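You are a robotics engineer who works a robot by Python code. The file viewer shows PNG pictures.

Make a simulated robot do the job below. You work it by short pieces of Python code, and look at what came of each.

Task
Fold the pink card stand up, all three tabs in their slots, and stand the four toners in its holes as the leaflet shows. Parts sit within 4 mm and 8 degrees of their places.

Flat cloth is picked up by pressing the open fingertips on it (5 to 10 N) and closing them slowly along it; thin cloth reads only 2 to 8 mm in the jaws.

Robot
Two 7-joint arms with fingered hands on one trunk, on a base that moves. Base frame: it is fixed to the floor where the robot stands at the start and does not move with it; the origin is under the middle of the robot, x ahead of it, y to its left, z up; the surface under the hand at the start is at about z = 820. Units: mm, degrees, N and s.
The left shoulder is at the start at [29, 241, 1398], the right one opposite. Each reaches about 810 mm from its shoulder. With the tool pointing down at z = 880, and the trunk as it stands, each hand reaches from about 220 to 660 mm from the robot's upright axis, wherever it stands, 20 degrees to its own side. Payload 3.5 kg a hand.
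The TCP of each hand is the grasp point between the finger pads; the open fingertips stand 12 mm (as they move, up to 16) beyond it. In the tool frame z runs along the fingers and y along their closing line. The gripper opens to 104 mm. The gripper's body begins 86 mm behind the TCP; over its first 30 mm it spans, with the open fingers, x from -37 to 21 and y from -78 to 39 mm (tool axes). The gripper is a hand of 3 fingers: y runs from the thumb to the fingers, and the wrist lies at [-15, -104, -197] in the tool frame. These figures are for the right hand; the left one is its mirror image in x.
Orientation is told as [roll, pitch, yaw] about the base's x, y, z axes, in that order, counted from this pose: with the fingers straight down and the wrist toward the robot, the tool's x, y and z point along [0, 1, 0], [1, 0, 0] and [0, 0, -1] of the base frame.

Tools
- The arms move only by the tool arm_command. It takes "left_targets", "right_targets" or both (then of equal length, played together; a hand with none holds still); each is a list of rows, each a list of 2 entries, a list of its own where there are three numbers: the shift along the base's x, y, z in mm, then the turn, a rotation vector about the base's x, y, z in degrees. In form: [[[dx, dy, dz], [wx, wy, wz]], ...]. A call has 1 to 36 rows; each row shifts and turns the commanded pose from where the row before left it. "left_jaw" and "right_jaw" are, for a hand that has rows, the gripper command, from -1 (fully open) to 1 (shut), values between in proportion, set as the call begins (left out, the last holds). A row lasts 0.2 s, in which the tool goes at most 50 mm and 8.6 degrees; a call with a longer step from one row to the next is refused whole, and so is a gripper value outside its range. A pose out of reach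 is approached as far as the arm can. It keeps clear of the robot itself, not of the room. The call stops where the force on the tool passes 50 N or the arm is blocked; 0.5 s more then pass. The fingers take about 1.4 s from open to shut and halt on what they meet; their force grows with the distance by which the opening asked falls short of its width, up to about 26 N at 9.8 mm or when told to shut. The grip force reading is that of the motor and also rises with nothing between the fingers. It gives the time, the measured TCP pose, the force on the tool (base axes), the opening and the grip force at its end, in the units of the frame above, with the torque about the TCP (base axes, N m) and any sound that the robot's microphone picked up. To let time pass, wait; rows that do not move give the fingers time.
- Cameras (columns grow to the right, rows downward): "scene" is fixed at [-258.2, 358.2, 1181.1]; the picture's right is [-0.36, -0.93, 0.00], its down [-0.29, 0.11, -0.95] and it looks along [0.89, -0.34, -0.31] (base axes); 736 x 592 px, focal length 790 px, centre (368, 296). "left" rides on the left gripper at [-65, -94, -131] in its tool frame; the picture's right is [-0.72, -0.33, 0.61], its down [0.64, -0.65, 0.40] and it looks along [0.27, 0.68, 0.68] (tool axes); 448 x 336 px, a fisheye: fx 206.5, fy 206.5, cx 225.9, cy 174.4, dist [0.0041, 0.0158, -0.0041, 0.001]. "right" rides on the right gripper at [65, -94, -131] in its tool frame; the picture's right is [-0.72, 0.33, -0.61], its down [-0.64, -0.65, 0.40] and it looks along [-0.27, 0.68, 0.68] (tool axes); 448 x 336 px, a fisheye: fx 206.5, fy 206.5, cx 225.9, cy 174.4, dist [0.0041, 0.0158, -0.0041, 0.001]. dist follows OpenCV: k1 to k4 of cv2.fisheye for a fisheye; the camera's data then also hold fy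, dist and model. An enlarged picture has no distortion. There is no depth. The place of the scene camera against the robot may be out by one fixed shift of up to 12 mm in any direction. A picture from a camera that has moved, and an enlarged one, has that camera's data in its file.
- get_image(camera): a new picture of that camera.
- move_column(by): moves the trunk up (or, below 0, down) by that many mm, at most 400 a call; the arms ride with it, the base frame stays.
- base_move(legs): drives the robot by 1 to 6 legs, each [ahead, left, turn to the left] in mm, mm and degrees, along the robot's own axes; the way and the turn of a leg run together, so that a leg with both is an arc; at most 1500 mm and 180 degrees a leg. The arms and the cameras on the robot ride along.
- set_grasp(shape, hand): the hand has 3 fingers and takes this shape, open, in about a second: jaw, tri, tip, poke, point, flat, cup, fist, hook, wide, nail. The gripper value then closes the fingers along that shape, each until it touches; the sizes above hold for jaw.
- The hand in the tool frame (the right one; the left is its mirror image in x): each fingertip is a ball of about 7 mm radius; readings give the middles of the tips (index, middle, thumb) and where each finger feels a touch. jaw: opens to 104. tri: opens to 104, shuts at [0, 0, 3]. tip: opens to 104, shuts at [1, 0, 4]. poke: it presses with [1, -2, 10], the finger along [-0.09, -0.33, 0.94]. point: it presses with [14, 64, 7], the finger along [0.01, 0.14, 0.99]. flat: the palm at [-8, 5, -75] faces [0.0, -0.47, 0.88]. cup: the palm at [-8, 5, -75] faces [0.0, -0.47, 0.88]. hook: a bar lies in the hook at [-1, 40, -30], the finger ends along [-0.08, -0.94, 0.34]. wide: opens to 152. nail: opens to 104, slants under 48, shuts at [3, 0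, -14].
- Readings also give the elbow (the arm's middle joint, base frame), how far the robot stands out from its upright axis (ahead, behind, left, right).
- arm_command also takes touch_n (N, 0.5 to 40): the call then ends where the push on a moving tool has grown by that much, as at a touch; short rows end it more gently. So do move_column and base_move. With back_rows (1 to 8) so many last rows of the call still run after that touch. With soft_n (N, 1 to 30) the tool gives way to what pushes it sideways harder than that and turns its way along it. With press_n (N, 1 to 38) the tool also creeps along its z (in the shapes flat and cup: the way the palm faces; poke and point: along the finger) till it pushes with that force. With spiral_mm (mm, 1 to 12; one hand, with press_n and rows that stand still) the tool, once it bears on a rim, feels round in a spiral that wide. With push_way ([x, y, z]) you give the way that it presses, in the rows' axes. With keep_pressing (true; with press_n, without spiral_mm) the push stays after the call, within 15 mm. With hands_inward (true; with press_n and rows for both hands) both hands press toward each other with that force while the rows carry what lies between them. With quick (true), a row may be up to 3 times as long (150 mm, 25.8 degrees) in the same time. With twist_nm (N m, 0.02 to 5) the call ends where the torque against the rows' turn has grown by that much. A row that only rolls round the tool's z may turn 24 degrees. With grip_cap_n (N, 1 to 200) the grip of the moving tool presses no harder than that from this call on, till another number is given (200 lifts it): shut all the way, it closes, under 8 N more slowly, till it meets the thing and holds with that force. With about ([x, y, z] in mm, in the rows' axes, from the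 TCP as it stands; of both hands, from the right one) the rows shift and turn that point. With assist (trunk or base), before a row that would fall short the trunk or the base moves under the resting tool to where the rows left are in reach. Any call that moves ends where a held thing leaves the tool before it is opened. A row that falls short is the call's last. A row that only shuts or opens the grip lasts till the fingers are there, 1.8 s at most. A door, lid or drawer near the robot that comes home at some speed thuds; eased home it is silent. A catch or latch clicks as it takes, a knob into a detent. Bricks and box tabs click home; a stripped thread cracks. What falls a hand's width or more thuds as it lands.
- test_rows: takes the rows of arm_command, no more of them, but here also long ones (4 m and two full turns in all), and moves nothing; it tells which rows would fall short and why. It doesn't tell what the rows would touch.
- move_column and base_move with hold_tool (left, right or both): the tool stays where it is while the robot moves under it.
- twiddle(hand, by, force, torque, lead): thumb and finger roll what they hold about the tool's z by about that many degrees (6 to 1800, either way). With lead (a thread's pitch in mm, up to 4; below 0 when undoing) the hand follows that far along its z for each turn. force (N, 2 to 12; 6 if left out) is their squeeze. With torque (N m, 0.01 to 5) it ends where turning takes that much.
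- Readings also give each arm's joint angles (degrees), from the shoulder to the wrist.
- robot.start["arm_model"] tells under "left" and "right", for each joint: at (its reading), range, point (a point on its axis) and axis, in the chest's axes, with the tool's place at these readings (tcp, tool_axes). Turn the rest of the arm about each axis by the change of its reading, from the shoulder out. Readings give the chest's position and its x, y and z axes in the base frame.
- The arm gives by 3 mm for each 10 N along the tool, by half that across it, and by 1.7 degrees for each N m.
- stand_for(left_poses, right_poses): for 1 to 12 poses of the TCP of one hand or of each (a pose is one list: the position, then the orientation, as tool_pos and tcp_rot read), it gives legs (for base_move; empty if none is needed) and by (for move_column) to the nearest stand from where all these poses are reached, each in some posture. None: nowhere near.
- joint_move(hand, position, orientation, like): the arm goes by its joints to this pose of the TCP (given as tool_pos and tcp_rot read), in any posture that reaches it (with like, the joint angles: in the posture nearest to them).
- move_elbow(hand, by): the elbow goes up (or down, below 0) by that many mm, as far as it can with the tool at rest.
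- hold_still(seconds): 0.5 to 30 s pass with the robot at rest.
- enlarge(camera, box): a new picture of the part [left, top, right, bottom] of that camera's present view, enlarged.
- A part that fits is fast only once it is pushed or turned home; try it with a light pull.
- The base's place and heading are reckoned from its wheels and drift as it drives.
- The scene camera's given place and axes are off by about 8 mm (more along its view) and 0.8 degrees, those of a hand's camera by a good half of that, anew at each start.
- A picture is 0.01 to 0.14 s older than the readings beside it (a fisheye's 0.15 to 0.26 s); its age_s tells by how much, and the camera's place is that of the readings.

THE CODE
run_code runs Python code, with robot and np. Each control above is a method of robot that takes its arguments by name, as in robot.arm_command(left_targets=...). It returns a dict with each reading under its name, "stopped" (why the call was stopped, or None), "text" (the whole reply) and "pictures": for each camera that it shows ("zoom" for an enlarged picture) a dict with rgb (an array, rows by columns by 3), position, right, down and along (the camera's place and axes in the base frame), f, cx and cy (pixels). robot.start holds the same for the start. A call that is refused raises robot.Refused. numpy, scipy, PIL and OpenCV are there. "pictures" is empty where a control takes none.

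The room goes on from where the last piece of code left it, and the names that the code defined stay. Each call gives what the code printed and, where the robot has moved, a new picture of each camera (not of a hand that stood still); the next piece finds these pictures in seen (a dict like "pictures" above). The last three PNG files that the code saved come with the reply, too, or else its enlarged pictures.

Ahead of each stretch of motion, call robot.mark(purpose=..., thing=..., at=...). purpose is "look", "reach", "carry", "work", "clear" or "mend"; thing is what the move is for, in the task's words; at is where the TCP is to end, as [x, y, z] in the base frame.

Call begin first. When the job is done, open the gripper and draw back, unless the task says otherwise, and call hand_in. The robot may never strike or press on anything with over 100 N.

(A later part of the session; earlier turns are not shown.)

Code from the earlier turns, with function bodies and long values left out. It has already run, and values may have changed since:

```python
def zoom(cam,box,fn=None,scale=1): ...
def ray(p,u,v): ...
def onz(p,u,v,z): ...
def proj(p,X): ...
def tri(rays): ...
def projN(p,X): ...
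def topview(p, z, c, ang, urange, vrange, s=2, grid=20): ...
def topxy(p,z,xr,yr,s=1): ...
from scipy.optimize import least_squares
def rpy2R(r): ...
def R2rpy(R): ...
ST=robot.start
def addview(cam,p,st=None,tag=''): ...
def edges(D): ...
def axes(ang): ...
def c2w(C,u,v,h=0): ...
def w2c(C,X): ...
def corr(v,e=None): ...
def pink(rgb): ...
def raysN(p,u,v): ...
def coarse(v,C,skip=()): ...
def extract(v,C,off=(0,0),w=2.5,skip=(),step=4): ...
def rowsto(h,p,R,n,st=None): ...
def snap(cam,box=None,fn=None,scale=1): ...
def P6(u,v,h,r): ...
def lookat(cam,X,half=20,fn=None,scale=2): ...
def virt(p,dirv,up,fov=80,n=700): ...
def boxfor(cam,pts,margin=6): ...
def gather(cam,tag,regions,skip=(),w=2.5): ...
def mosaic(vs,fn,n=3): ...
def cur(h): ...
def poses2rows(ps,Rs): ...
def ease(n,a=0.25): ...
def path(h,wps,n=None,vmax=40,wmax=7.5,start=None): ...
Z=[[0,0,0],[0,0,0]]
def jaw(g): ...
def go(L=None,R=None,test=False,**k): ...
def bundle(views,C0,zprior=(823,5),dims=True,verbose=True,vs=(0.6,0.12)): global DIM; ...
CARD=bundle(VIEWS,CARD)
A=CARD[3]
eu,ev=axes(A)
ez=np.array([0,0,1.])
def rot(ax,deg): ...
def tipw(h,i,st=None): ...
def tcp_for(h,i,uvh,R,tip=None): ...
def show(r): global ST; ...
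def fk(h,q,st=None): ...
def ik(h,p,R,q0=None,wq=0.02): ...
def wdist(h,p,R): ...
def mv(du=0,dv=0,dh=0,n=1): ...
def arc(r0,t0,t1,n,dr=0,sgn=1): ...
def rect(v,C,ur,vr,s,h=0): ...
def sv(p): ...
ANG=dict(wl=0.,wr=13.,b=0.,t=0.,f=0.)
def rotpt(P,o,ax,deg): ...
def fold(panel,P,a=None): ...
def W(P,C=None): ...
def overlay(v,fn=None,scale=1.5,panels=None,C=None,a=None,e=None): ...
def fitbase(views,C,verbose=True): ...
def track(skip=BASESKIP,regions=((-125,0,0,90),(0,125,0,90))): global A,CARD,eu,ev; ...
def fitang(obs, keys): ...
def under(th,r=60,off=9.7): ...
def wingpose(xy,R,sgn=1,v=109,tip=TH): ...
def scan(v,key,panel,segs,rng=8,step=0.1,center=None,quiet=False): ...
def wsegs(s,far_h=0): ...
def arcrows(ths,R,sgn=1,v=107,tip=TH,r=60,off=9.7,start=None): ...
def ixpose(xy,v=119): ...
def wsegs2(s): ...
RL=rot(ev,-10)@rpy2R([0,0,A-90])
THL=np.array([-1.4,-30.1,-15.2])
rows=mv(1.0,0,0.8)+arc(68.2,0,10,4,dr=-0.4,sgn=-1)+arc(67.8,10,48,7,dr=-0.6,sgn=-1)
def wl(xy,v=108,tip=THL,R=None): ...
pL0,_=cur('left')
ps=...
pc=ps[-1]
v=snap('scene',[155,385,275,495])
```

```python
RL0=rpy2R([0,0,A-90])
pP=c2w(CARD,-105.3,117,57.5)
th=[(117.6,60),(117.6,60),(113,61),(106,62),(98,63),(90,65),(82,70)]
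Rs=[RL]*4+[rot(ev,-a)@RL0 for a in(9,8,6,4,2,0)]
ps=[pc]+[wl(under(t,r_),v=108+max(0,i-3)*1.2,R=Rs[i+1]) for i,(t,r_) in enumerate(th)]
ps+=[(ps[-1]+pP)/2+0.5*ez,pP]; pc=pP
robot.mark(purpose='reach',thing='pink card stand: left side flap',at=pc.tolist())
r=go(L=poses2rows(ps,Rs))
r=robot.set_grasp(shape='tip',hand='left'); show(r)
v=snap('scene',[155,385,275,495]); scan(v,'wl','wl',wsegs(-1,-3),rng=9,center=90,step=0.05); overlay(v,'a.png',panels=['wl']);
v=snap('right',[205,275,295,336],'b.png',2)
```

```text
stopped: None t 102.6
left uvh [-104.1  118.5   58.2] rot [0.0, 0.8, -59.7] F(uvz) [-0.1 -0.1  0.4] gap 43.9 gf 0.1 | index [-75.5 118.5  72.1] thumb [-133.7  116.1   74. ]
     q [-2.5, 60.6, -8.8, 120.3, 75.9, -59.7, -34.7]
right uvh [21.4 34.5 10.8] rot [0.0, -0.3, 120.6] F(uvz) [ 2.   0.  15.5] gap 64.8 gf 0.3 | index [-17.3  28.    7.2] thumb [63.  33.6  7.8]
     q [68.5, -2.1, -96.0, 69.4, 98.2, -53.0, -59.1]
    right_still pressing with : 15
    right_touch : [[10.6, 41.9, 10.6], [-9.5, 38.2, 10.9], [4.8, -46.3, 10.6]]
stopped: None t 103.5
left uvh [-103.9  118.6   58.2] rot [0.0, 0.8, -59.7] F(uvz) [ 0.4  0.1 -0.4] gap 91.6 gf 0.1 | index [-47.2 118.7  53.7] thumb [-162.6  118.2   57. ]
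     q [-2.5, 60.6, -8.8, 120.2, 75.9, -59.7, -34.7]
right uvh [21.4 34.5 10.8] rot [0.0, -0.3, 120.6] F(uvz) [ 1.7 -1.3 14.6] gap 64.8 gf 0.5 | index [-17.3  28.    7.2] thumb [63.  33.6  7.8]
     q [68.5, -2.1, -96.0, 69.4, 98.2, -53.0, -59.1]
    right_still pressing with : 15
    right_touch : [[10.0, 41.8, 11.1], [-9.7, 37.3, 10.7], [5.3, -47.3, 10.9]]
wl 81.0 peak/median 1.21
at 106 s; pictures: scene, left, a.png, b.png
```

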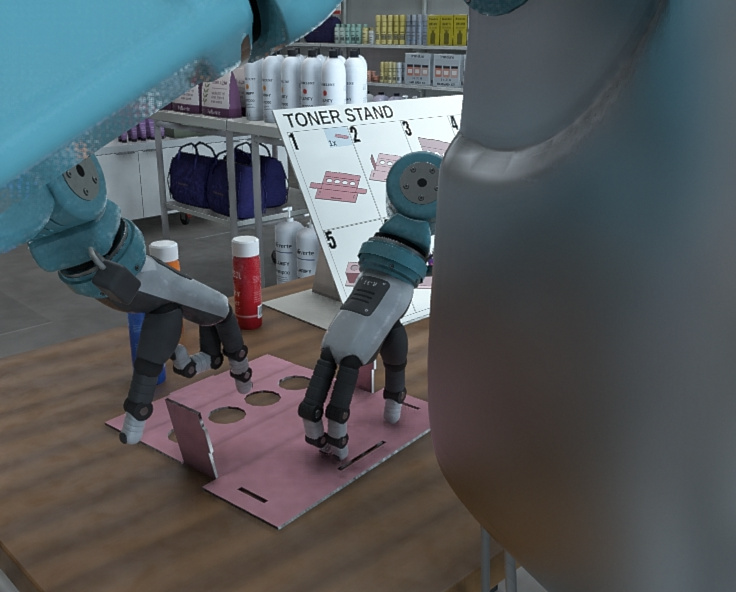

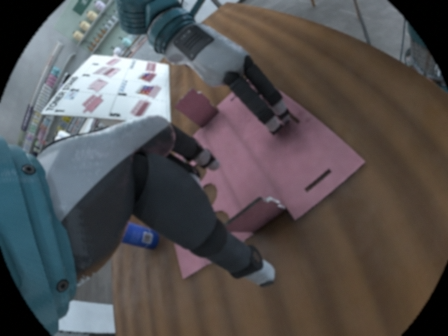

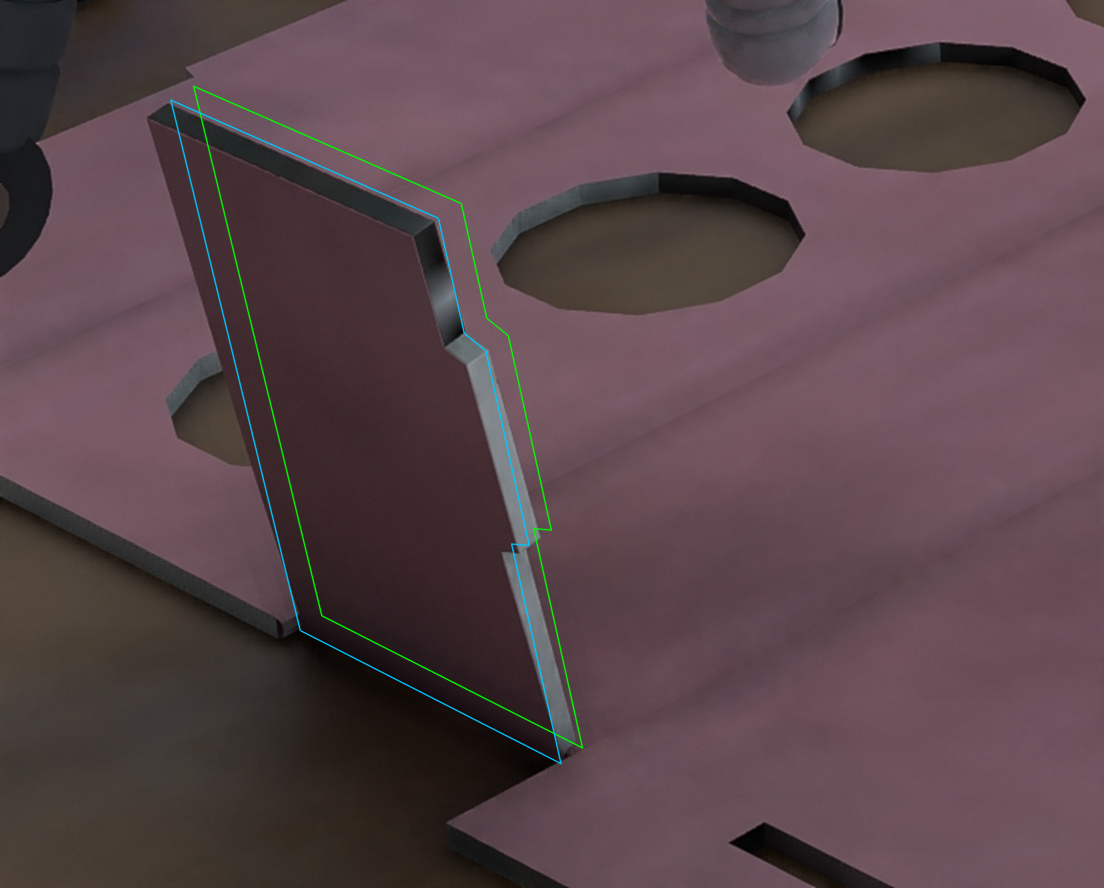

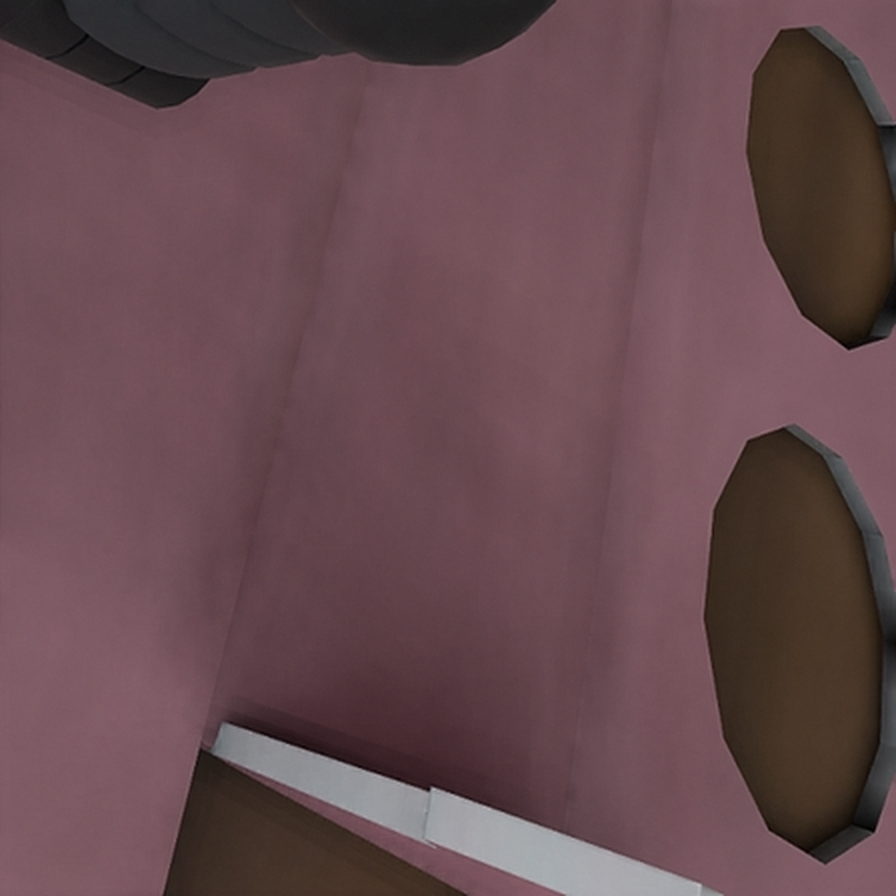

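```python
robot.mark(purpose='reach',thing='pink card stand: pinch the left side flap',at=pc.tolist())
r=go(L=[Z],left_jaw=1.0,grip_cap_n=10)
print(r['left_fingertips'])
vs=track(regions=((-125,0,0,90),))
v=snap('scene',[140,370,275,495]); scan(v,'wl','wl',wsegs2(-1),rng=6,center=90,step=0.05); overlay(v,'a.png',panels=['wl']);
```

```text
stopped: None t 109.7
left uvh [-103.9  118.6   57.7] rot [0.0, 0.8, -59.7] F(uvz) [0.8 0.4 0.6] gap 0.0 gf 9.7 | index [-105.   116.9   54.7] thumb [-118.3  118.    55. ]
     q [-2.5, 60.5, -8.9, 120.2, 75.9, -59.7, -34.7]
right uvh [21.4 34.5 10.8] rot [0.0, -0.3, 120.6] F(uvz) [ 1.  -1.6 15.5] gap 64.8 gf 1.0 | index [-17.3  28.    7.2] thumb [63.  33.6  7.8]
     q [68.5, -2.1, -96.0, 69.4, 98.2, -53.0, -59.1]
    left_mean force : [0.04, 0.18, 0.14]
    left_touch : [[-1.7, -5.2, 3.0], None, [0.0, -8.8, 2.2]]
    right_mean force : [-0.09, -1.89, 15.1]
    right_still pressing with : 15
    right_touch : [[9.4, 42.4, 12.1], [-10.0, 38.5, 10.8], [5.4, -46.9, 10.5]]
[[-1.7, -1.0, 3.0], [9.3, -5.0, -49.8], [-0.5, -14.3, 2.9]]
base [303.02, 136.83, 823.08, 30.23] shift uv from start [-5.2 -0.8] n 61 med 0.03
wl 84.0 peak/median 3.57
at 110 s; pictures: scene, left, a.png
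```

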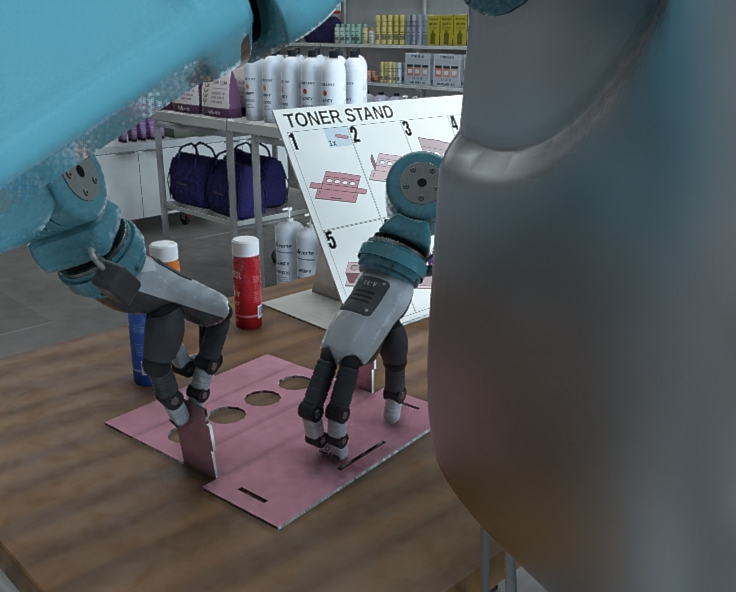

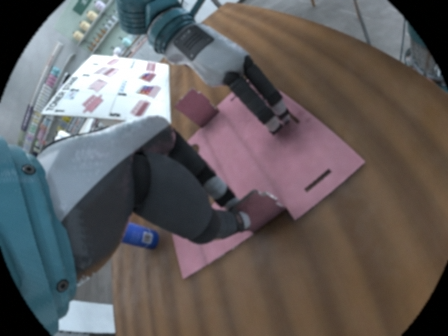

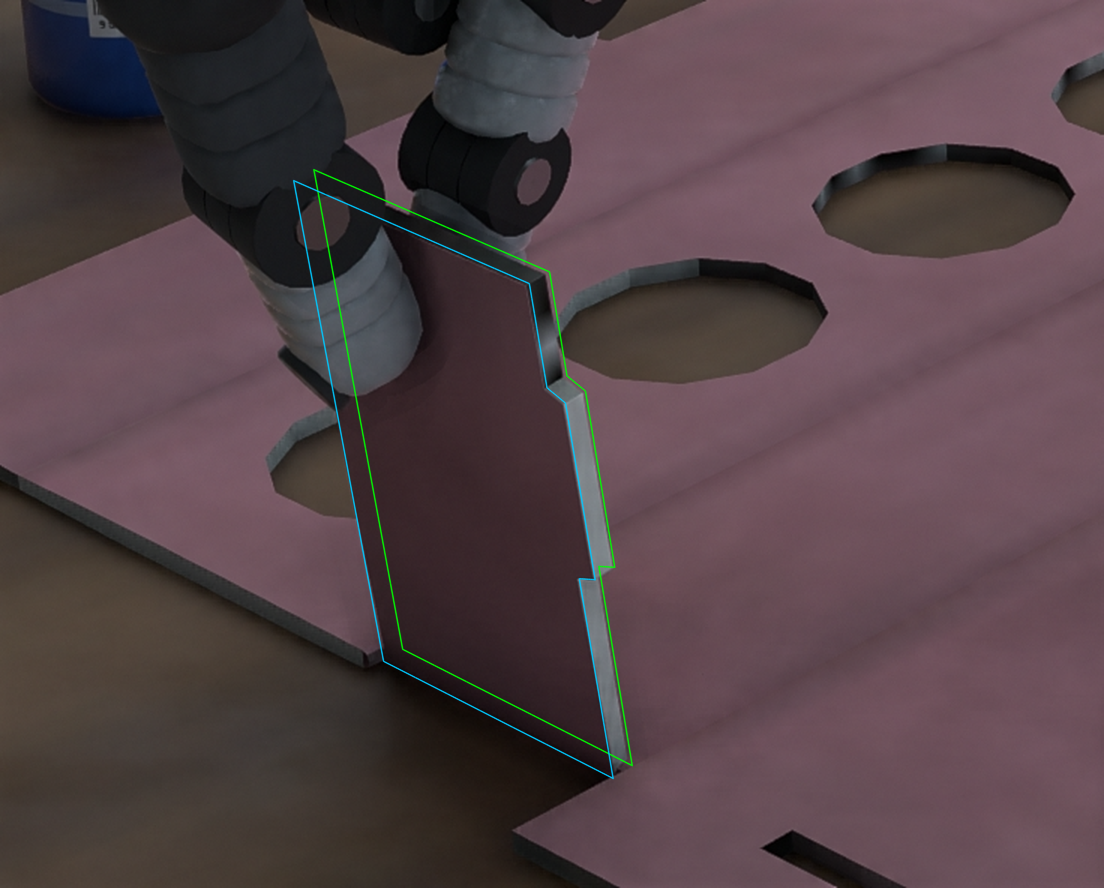

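```python
scan(v,'wl','wl',wsegs2(-1),rng=3,center=83.5,step=0.05)
PV=np.array([117.5-88.3,55.2+1.5])
def wallrows(b0,b1,n,du=0):
    t=np.radians(np.linspace(b0,b1,n+1)); s=np.minimum(1,np.linspace(0,2,n+1))
    P=np.outer(PV[0]*np.cos(t)-PV[1]*np.sin(t),ev)+np.outer(PV[0]*np.sin(t)+PV[1]*np.cos(t),ez)+np.outer(s*du,eu)
    return [[d.tolist(),[0,0,0]] for d in np.diff(P,axis=0)]
rows=wallrows(0,40,8,du=6.2)
go(L=rows+wallrows(40,92,8),test=True)
robot.mark(purpose='work',thing='pink card stand: fold the back wall up',at=(cur('left')[0]+sum(np.array(x[0]) for x in rows)).tolist())
r=go(L=rows+[Z]*2,touch_n=12)
print(r['left_fingertips'])
ANG['b']=40; ANG['wl']=90
v=snap('scene',[120,270,420,530]); overlay(v,'a.png');
```

```text
wl 83.55 peak/median 3.53
every row is in reach
left fingertips at the last pose, as now bent (base frame): [[278.0, 236.0, 847.0], [286.0, 244.0, 899.0], [273.0, 249.0, 847.0]]
stopped: None t 112.2
left uvh [-98.7  74.3  63.2] rot [0.2, 0.9, -59.7] F(uvz) [-0.7  3.5 -0.6] gap 0.0 gf 10.1 | index [-98.3  70.9  60.4] thumb [-110.    73.4   60.2]
     q [-9.8, 61.8, -6.8, 129.7, 69.7, -57.6, -26.8]
right uvh [21.3 34.5  9.9] rot [0.1, -0.5, 120.8] F(uvz) [-0.2 -3.6 15.5] gap 65.7 gf 0.4 | index [-20.1  27.2   5.4] thumb [62.8 32.3  6.3]
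     q [68.4, -2.1, -96.0, 69.6, 98.3, -52.9, -59.2]
    left_mean force : [2.74, 3.4, 0.32]
    left_touch : [[-3.6, -2.6, 2.8], None, [0.3, -7.1, 4.3]]
    right_mean force : [-3.02, -2.37, 14.88]
    right_still pressing with : 15
    right_touch : [[10.9, 43.9, 10.2], [-10.0, 38.6, 10.2], [-0.6, -45.8, 10.6]]
[[-3.4, 0.4, 2.8], [8.3, -3.1, -59.6], [-0.9, -11.3, 3.2]]
at 112 s; pictures: scene, left, a.png
```

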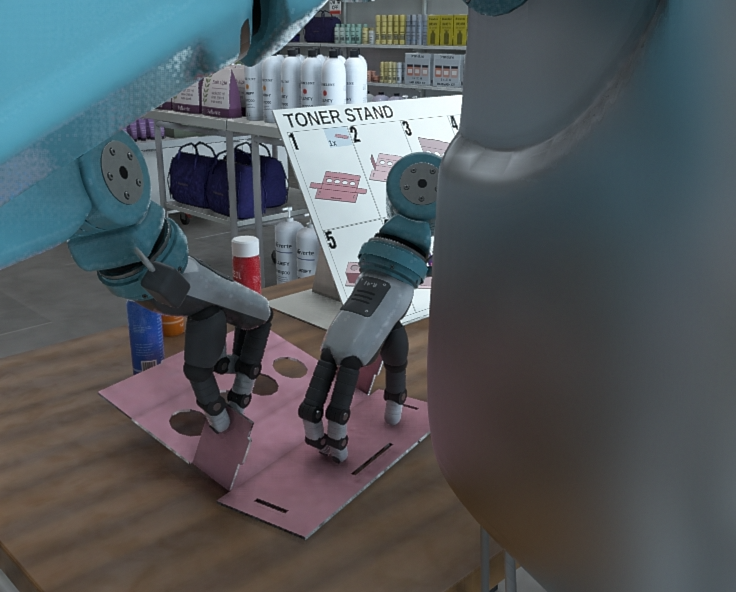

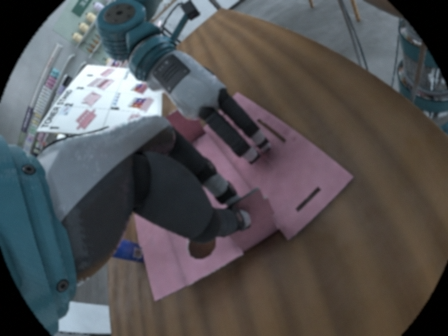

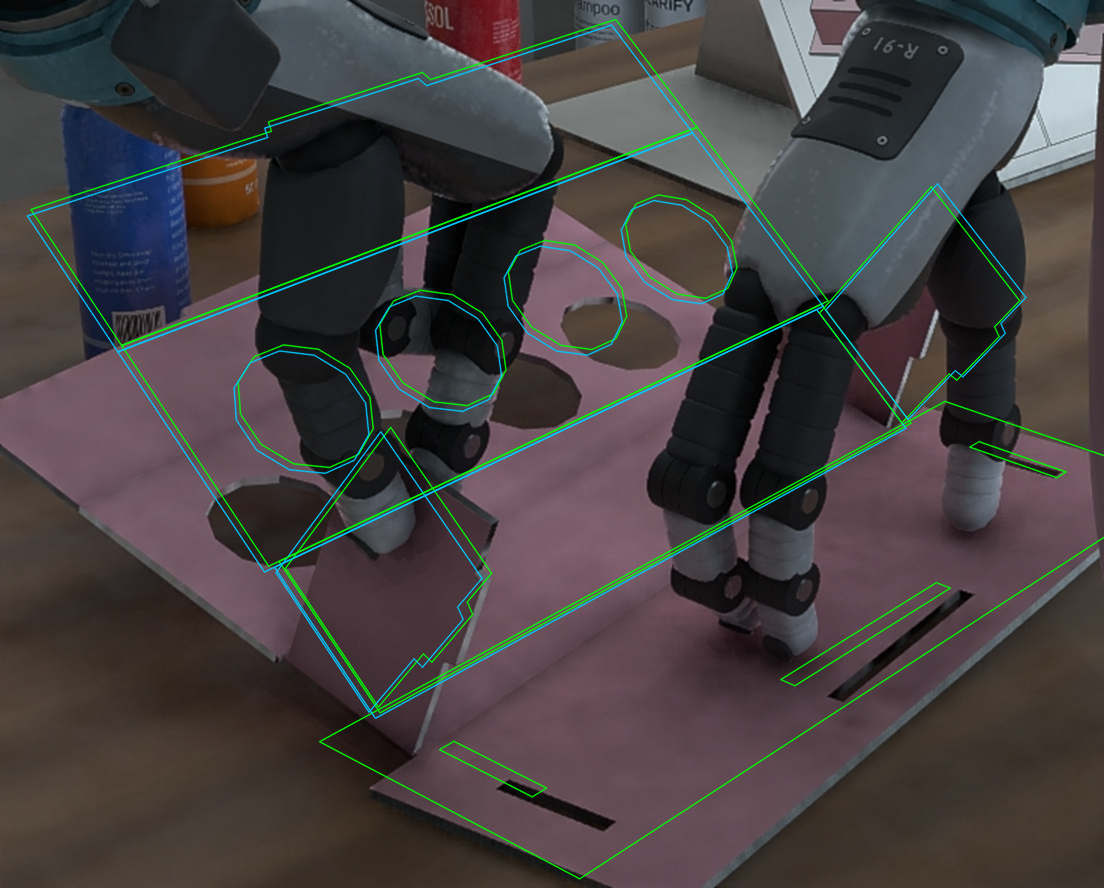

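```python
def fitall(obs,keys,base=True):
    global CARD,A,eu,ev
    def res(x):
        a=dict(ANG); a.update(zip(keys,x[3:])); C=np.array([x[0],x[1],CARD[2],x[2]]) if base else CARD
        return np.concatenate([(proj(corr(v),W(fold(k,P,a),C))+.5)*s-.5-np.array(px) for v,s,k,P,px in obs])
    s=least_squares(res,[CARD[0],CARD[1],CARD[3]]+[ANG[k] for k in keys]); ANG.update(zip(keys,map(float,s.x[3:])))
    if base: CARD=np.array([s.x[0],s.x[1],CARD[2],s.x[2]]); A=CARD[3]; eu,ev=axes(A)
    print(np.round(CARD,2).tolist(),{k:round(a,2) for k,a in ANG.items()},'res px',s.fun)
fitall([(v,1.5,'base',(-123.5,88.3,0),(371,789)),(v,1.5,'base',(-107.65,31.4,0),(601,831)),(v,1.5,'base',(-31.9,20.5,0),(828,696)),(v,1.5,'base',(31.9,15.8,0),(974,594)),
 (v,1.5,'wl',(-173.5,90.1,0),(497,523)),(v,1.5,'t',(-108.5,134.5,0),(272,650)),(v,1.5,'t',(-108.5,204.5,0),(79,506)),(v,1.5,'f',(108.5,249.5,0),(560,205))],['b','t','f','wl'])
vs=track(regions=((-125,0,0,90),))
v=snap('scene',[90,310,330,545]); overlay(v,'a.png');
show(ST)
```

```text
[290.1, 129.43, 823.08, 33.43] {'wl': 96.85, 'wr': 90.7, 'b': 18.52, 't': -4.08, 'f': -6.08} res px [ -7.1  -6.9 -10.2   1.4   0.1   7.4  12.7  10.5  -1.4  -3.5   8.6  -4.9  16.3   0.7 -21.3  -2.3]
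base [295.36, 128.66, 823.08, 36.57] shift uv from start [ -2.1 -11.6] n 54 med 0.03
stopped: None t 112.2
left uvh [-91.9  95.7  63.2] rot [0.2, 0.9, -59.7] F(uvz) [-0.3  3.6 -0.6] gap 0.0 gf 10.1 | index [-91.9  92.3  60.4] thumb [-103.3   96.1   60.2]
     q [-9.8, 61.8, -6.8, 129.7, 69.7, -57.6, -26.8]
right uvh [23.  42.9  9.9] rot [0.1, -0.5, 120.8] F(uvz) [-0.6 -3.5 15.5] gap 65.7 gf 0.4 | index [-19.   40.3   5.4] thumb [64.  36.1  6.3]
     q [68.4, -2.1, -96.0, 69.6, 98.3, -52.9, -59.2]
    left_mean force : [2.74, 3.4, 0.32]
    left_touch : [[-3.6, -2.6, 2.8], None, [0.3, -7.1, 4.3]]
    right_mean force : [-3.02, -2.37, 14.88]
    right_still pressing with : 15
    right_touch : [[10.9, 43.9, 10.2], [-10.0, 38.6, 10.2], [-0.6, -45.8, 10.6]]
at 112 s; pictures: a.png
```

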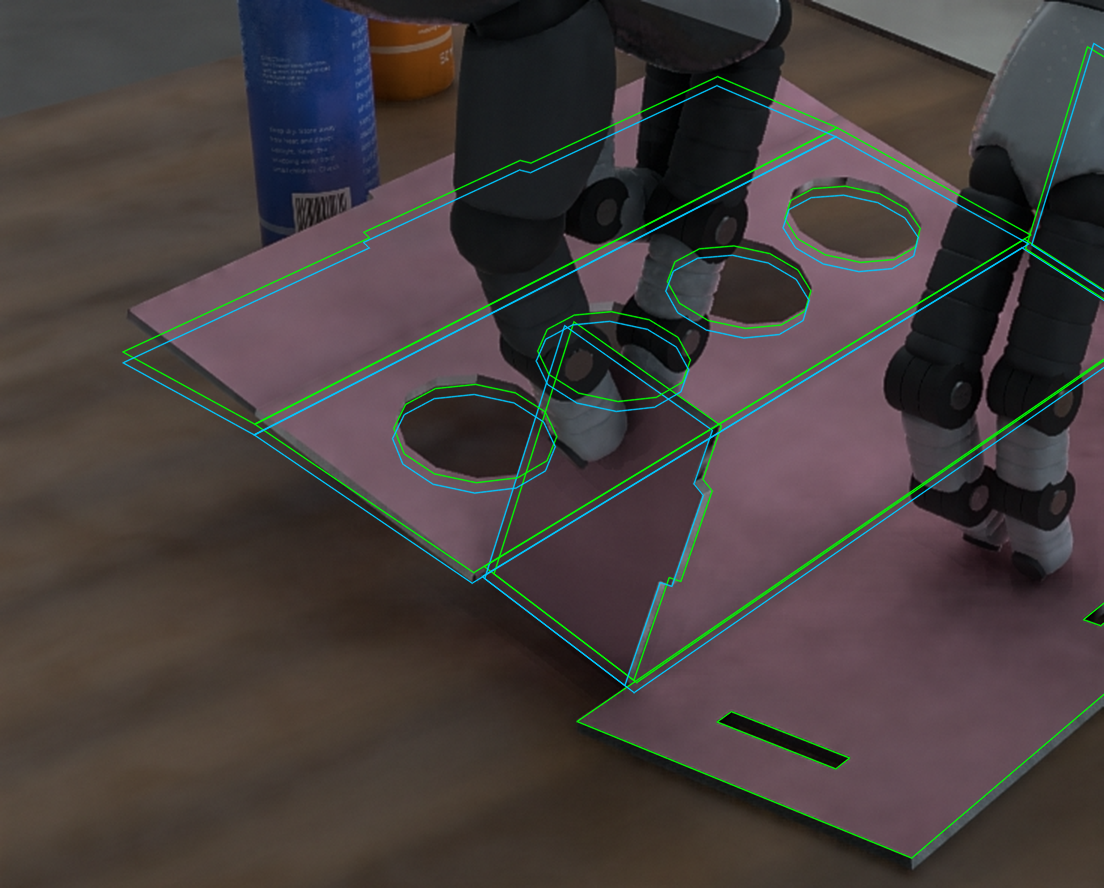

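```python
fitall([(v,1.5,'wl',(-173.5,90.1,0),(722,427)),(v,1.5,'t',(-108.5,204.5,0),(256,411)),(v,1.5,'f',(-108.5,249.5,0),(128,310)),(v,1.5,'t',(-108.5,133.3,0),(471,576))],['b','t','f','wl'],base=False)
overlay(v,'a.png')
v2=snap('right',[150,150,300,336]); overlay(v2,'b.png',2,panels=['base','wr'])
snap('scene',[290,380,420,480],'c.png',1.3);
```

```text
[295.36, 128.66, 823.08, 36.57] {'wl': 96.89, 'wr': 90.7, 'b': 18.61, 't': -1.17, 'f': 1.84} res px [-0.6 -1.4  0.4  0.2 -1.5 -0.3  6.4 -1.1]
at 112 s; pictures: a.png, b.png, c.png
```

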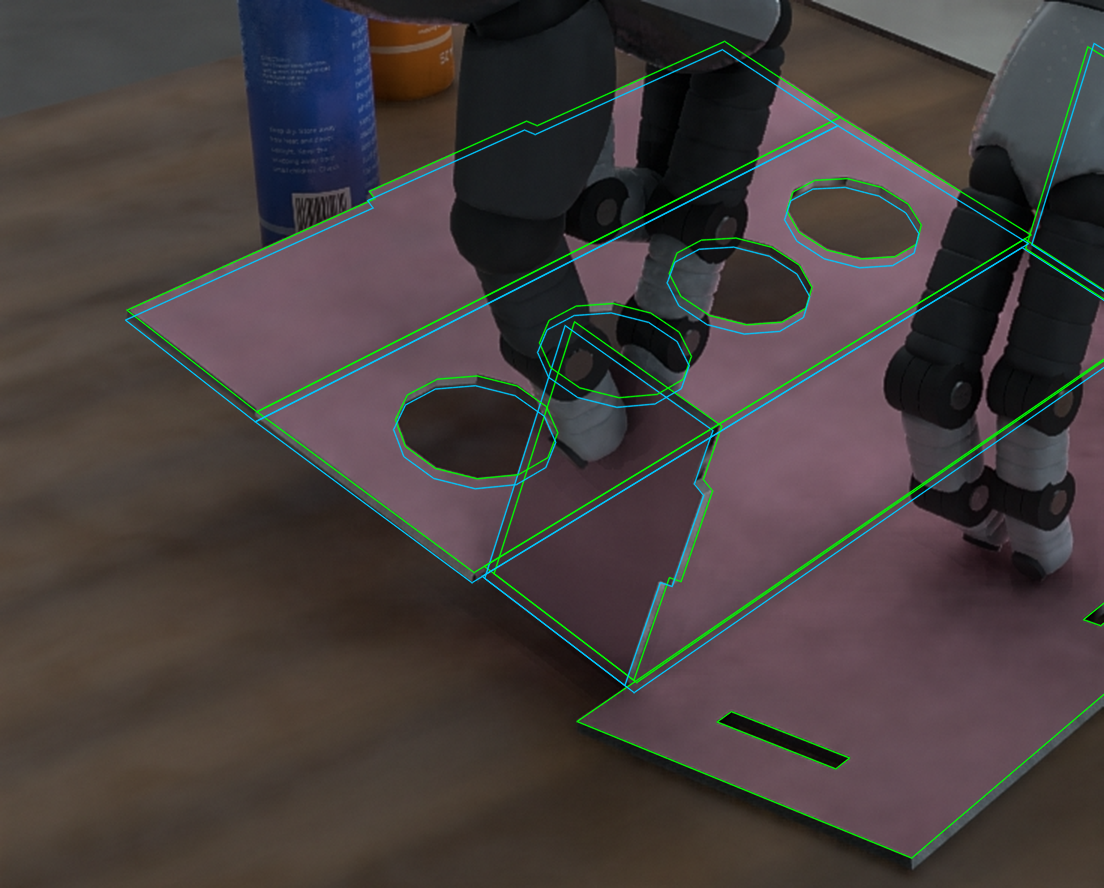

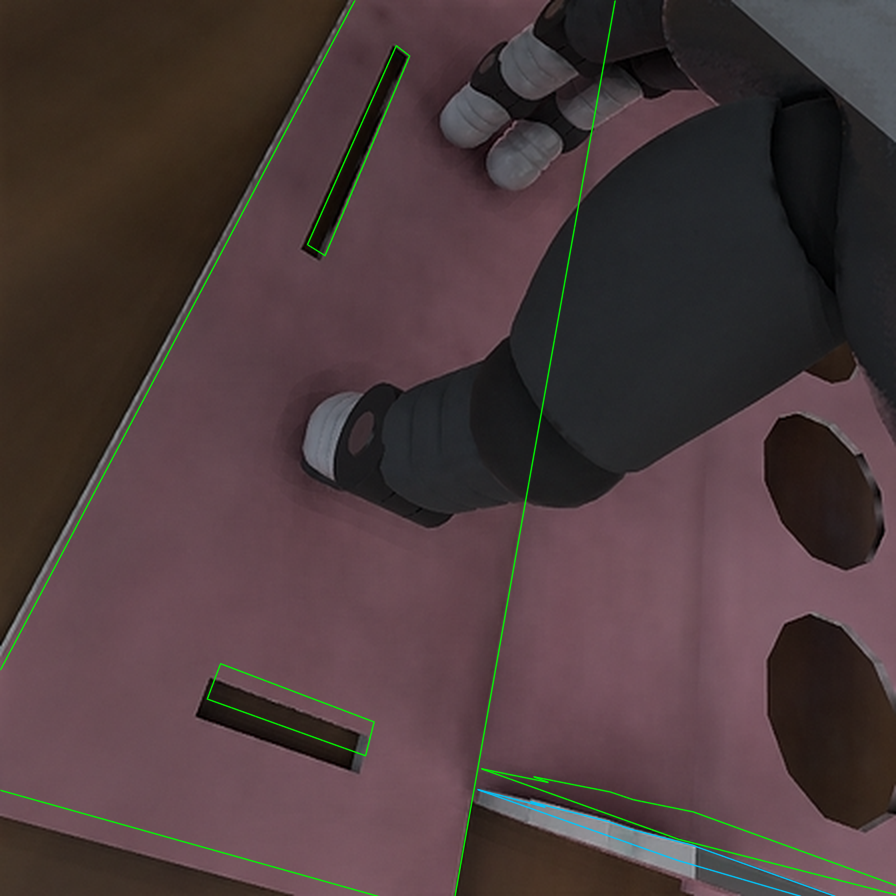

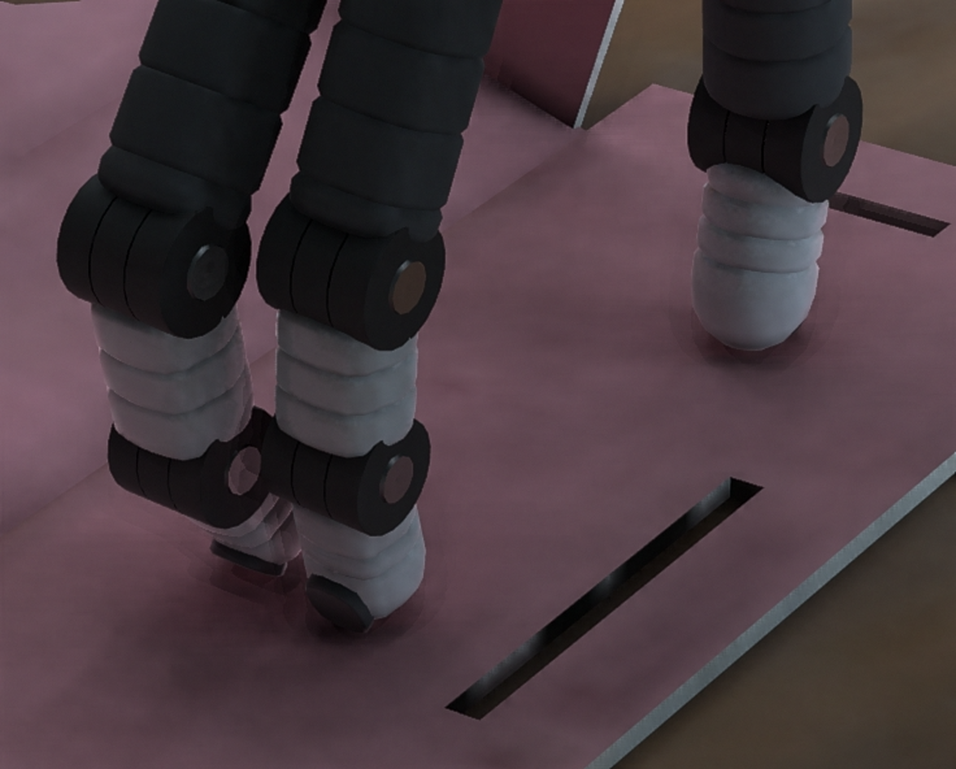

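```python
PIN=np.array([-2.1,-5.5,3.0])
p0,Rc=cur('left'); X=w2c(CARD,p0+Rc@PIN); print(X)
def wallposes(bs,rolls,dus,drs,fy):
    p0,Rc=cur('left'); X=w2c(CARD,p0+Rc@PIN); d=np.array([X[1]-88.3,X[2]+1.5]); r0=np.hypot(*d); a0=np.degrees(np.arctan2(d[1],d[0]))-ANG['b']
    ps=[p0];Rs=[Rc]
    for b,ro,du,dr,y in zip(bs,rolls,dus,drs,fy):
        R=rot(eu,ro)@rot(ez,y)@Rc; t=np.radians(a0+b)
        ps.append(c2w(CARD,X[0]+du,88.3+(r0+dr)*np.cos(t),-1.5+(r0+dr)*np.sin(t))-R@PIN); Rs.append(R)
    return ps,Rs
n=7; s=ease(n)[1:]
ps,Rs=wallposes(18.6+30*s,30*s,-6.5*np.minimum(1,1.3*s),-1.2*np.minimum(1,3*s),6.3*np.minimum(1,1.3*s))
rows=poses2rows(ps,Rs)
t=np.radians(a0:=66+90); pe=c2w(CARD,-104,88.3+61*np.cos(t),-1.5+61*np.sin(t))-Rs[-1]@PIN
go(L=rows+poses2rows(np.linspace(ps[-1],pe,6),[Rs[-1]]*6),test=True)
print(ik('left',pe,Rs[-1]))
```

```text
[-97.6  94.3  60.3]
left hand would fall short: row 5, 6 (row 5: joint 4 at its end (1 is at the shoulder); short by 6.0 mm and 5.0 degrees; the last pose is in reach with the trunk moved by 50.0 mm; with assist the robot looks for a place from which the rows are in reach)
left fingertips at the last pose, as now bent (base frame): [[264.0, 225.0, 845.0], [245.0, 215.0, 904.0], [256.0, 236.0, 846.0]]
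(array([-41.3,  28.5,  -7.4, 142. ,   6.1, -43.2, -34.2]), np.float64(12.160539847743284))
at 112 s; pictures: scene
```

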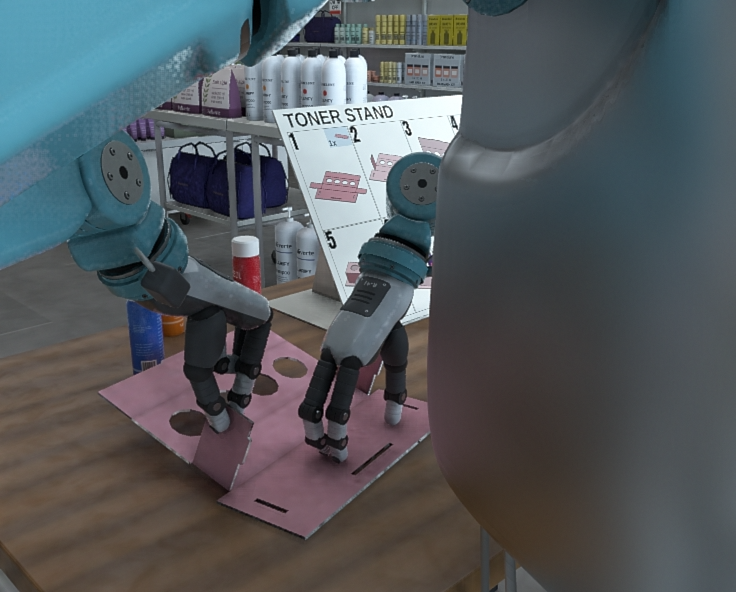

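```python
for ro in(20,16,12):
    n=4; s=ease(n)[1:]
    ps,Rs=wallposes(18.6+ro*s,ro*s,-6.5*s,-1.2*np.minimum(1,3*s),6.3*s)
    rows=poses2rows(ps,Rs)
    pp=[ps[-1]]+[c2w(CARD,-104,88.3+61*np.cos(t),-1.5+61*np.sin(t))-Rs[-1]@PIN for t in np.radians(66+np.linspace(18.6+ro,93,9)[1:])]
    print(ro); go(L=rows+poses2rows(pp,[Rs[-1]]*9),test=True)
    print([round(ik('left',p,Rs[-1])[0][3],1) for p in pp])
```

```text
20
left hand would fall short: row 4, 5, 7 (row 4: joint 4 at its end (1 is at the shoulder); short by 4.0 mm and 3.0 degrees; another posture of the arm reaches the last pose; with assist the robot looks for a place from which the rows are in reach)
left fingertips at the last pose, as now bent (base frame): [[262.0, 225.0, 842.0], [252.0, 221.0, 904.0], [255.0, 236.0, 843.0]]
[np.float64(142.0), np.float64(142.0), np.float64(142.0), np.float64(142.0), np.float64(142.0), np.float64(142.0), np.float64(142.0), np.float64(142.0), np.float64(142.0)]
16
left hand would fall short: row 6 (row 6: joint 4 at its end (1 is at the shoulder); short by 9.0 mm and 0.0 degrees; another posture of the arm reaches the last pose; with assist the robot looks for a place from which the rows are in reach)
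left fingertips at the last pose, as now bent (base frame): [[263.0, 225.0, 842.0], [256.0, 224.0, 905.0], [256.0, 236.0, 842.0]]
[np.float64(142.0), np.float64(142.0), np.float64(142.0), np.float64(142.0), np.float64(142.0), np.float64(142.0), np.float64(142.0), np.float64(142.0), np.float64(142.0)]
12
every row is in reach
left fingertips at the last pose, as now bent (base frame): [[263.0, 225.0, 842.0], [259.0, 226.0, 905.0], [256.0, 236.0, 843.0]]
[np.float64(141.4), np.float64(142.0), np.float64(142.0), np.float64(142.0), np.float64(142.0), np.float64(142.0), np.float64(142.0), np.float64(142.0), np.float64(142.0)]
at 112 s; pictures: scene
```

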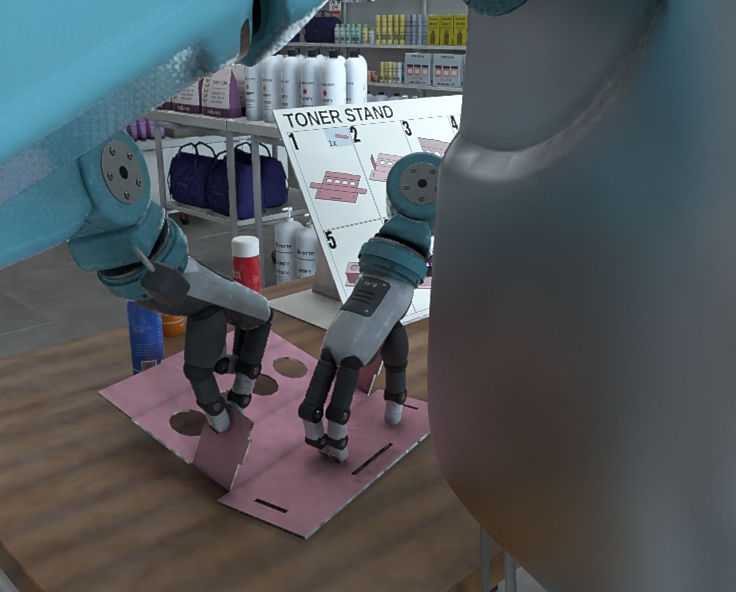

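```python
n=8; s=np.linspace(0,1,n+1)[1:]
ps,Rs=wallposes(18.6+32*s,np.minimum(8,32*s),-6.5*np.minimum(1,2*s),-0.8*np.minimum(1,3*s),6.3*np.minimum(1,2*s))
rows=poses2rows(ps,Rs)
robot.mark(purpose='work',thing='pink card stand: fold the back wall up',at=ps[-1].tolist())
r=go(L=[Z]+rows+[Z]*2,left_jaw=1.0,grip_cap_n=4)
print(r['left_fingertips'])
ANG.update(b=48,wl=90,t=0,f=0)
vs=track(regions=((-125,0,0,90),))
v=snap('scene',[100,270,400,545]); overlay(v,'a.png');
```

```text
stopped: None t 114.5
left uvh [-98.3  63.5  57. ] rot [8.1, 0.6, -53.5] F(uvz) [0.1 4.  2.8] gap 1.0 gf 4.3 | index [-96.2  61.9  53.5] thumb [-110.1   64.2   55.1]
     q [-24.0, 56.7, -2.8, 141.4, 45.1, -55.4, -14.1]
right uvh [23.  42.9  9.9] rot [0.1, -0.5, 120.8] F(uvz) [ 0.  -4.5 16.2] gap 65.7 gf 0.3 | index [-18.9  40.2   5.4] thumb [64.  36.1  6.3]
     q [68.4, -2.1, -96.0, 69.5, 98.3, -52.9, -59.3]
    left_mean force : [2.9, 2.78, 2.81]
    left_touch : [[-1.7, -2.8, 3.1], None, [-0.5, -5.9, 2.9]]
    right_mean force : [-2.64, -1.89, 14.68]
    right_still pressing with : 15
    right_touch : [[10.9, 44.2, 11.2], [-9.9, 38.5, 10.9], [-0.5, -46.3, 11.0]]
[[-2.1, 2.1, 3.2], [8.9, -3.6, -55.8], [0.4, -11.8, 2.1]]
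base [295.3, 128.59, 823.08, 36.63] shift uv from start [ -2.1 -11.7] n 73 med 0.06
at 115 s; pictures: scene, left, a.png
```

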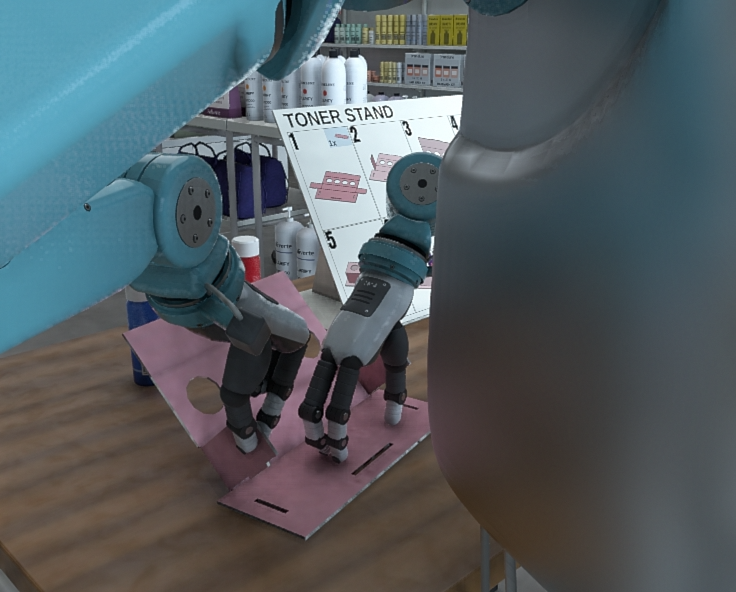

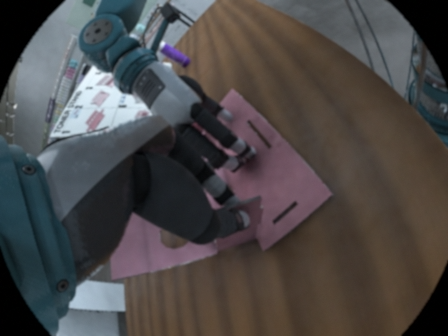

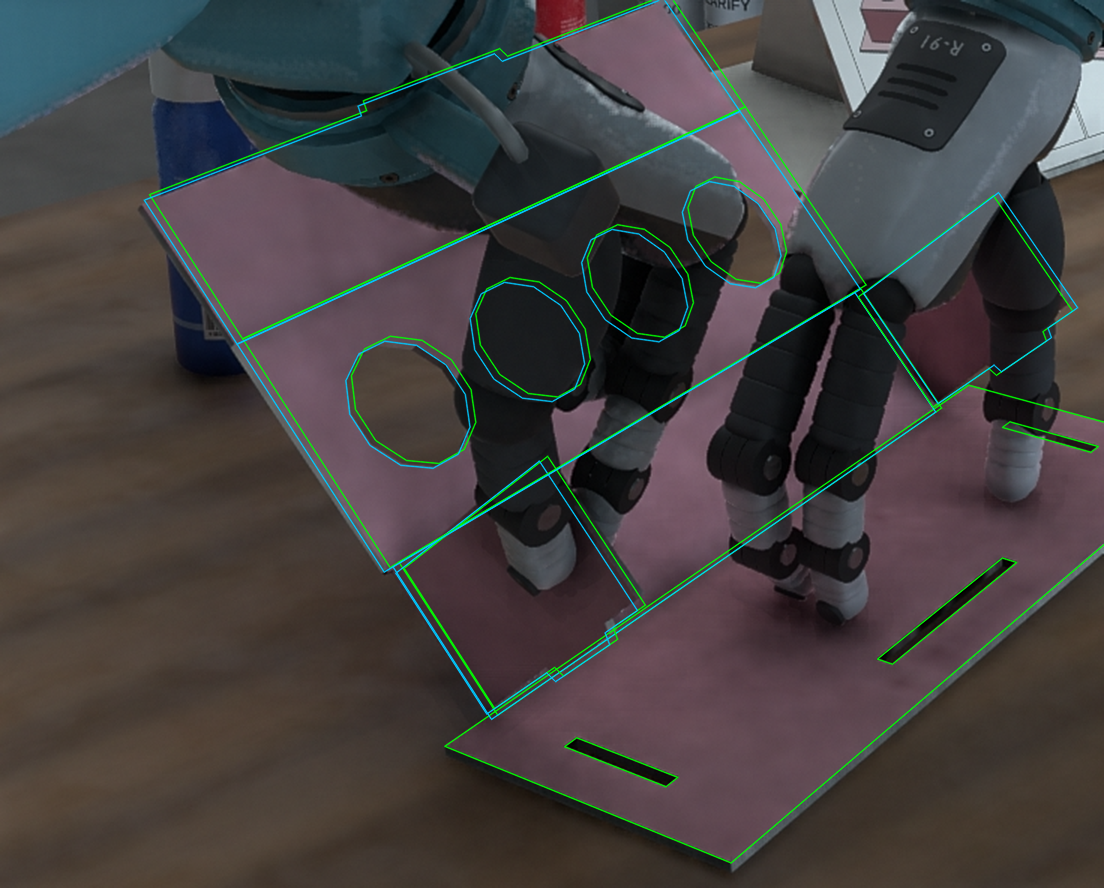

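```python
def sidesegs(s): return [((s*108.5,137,h),(s*108.5,200,h)) for h in(0,-3)]
scan(v,'b','t',sidesegs(-1),rng=4)
b0=ANG['b']; n=8; s=np.linspace(0,1,n+1)[1:]
ps,Rs=wallposes(b0+(80-b0)*s,0*s,-1.5*s,-0.3*np.minimum(1,3*s),0*s)
rows=poses2rows(ps,Rs)
robot.mark(purpose='work',thing='pink card stand: fold the back wall up',at=ps[-1].tolist())
r=go(L=rows+[Z]*2,left_jaw=1.0,grip_cap_n=8,touch_n=10)
print(r['left_fingertips'])
vs=track(regions=((-125,0,0,90),))
v=snap('scene',[130,250,400,545]); scan(v,'b','t',sidesegs(-1),rng=8,center=77); overlay(v,'a.png');
v2=snap('right',[130,240,270,336]); overlay(v2,'b.png',2,panels=[]);
```

```text
b 46.3 peak/median 2.85
stopped: None t 116.7
left uvh [-99.4  37.4  32.5] rot [8.1, 0.6, -53.5] F(uvz) [-1.   3.5  2.8] gap 0.0 gf 7.9 | index [-99.7  34.9  28.6] thumb [-112.2   37.4   30.4]
     q [-27.8, 52.5, -6.8, 141.6, 37.2, -53.5, -14.7]
right uvh [23.1 42.9  9.9] rot [0.1, -0.5, 120.7] F(uvz) [-0.  -3.7 14.3] gap 65.8 gf 0.6 | index [-18.9  40.4   5.4] thumb [64.  36.   6.3]
     q [68.4, -2.1, -96.0, 69.5, 98.3, -52.9, -59.2]
    left_mean force : [2.77, 2.42, 3.06]
    left_touch : [[-2.8, -4.4, 3.4], None, [-1.5, -6.6, 2.9]]
    right_mean force : [-2.77, -1.6, 15.28]
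    right_still pressing with : 15
    right_touch : [[10.9, 43.9, 11.2], [-10.5, 38.3, 11.8], [1.2, -45.8, 11.3]]
[[-3.0, -0.2, 3.5], [9.4, -3.3, -58.4], [-0.4, -12.7, 2.2]]
base [295.33, 128.57, 823.08, 36.64] shift uv from start [ -2.  -11.7] n 67 med 0.06
b 79.9 peak/median 3.73
at 117 s; pictures: scene, left, a.png, b.png
```

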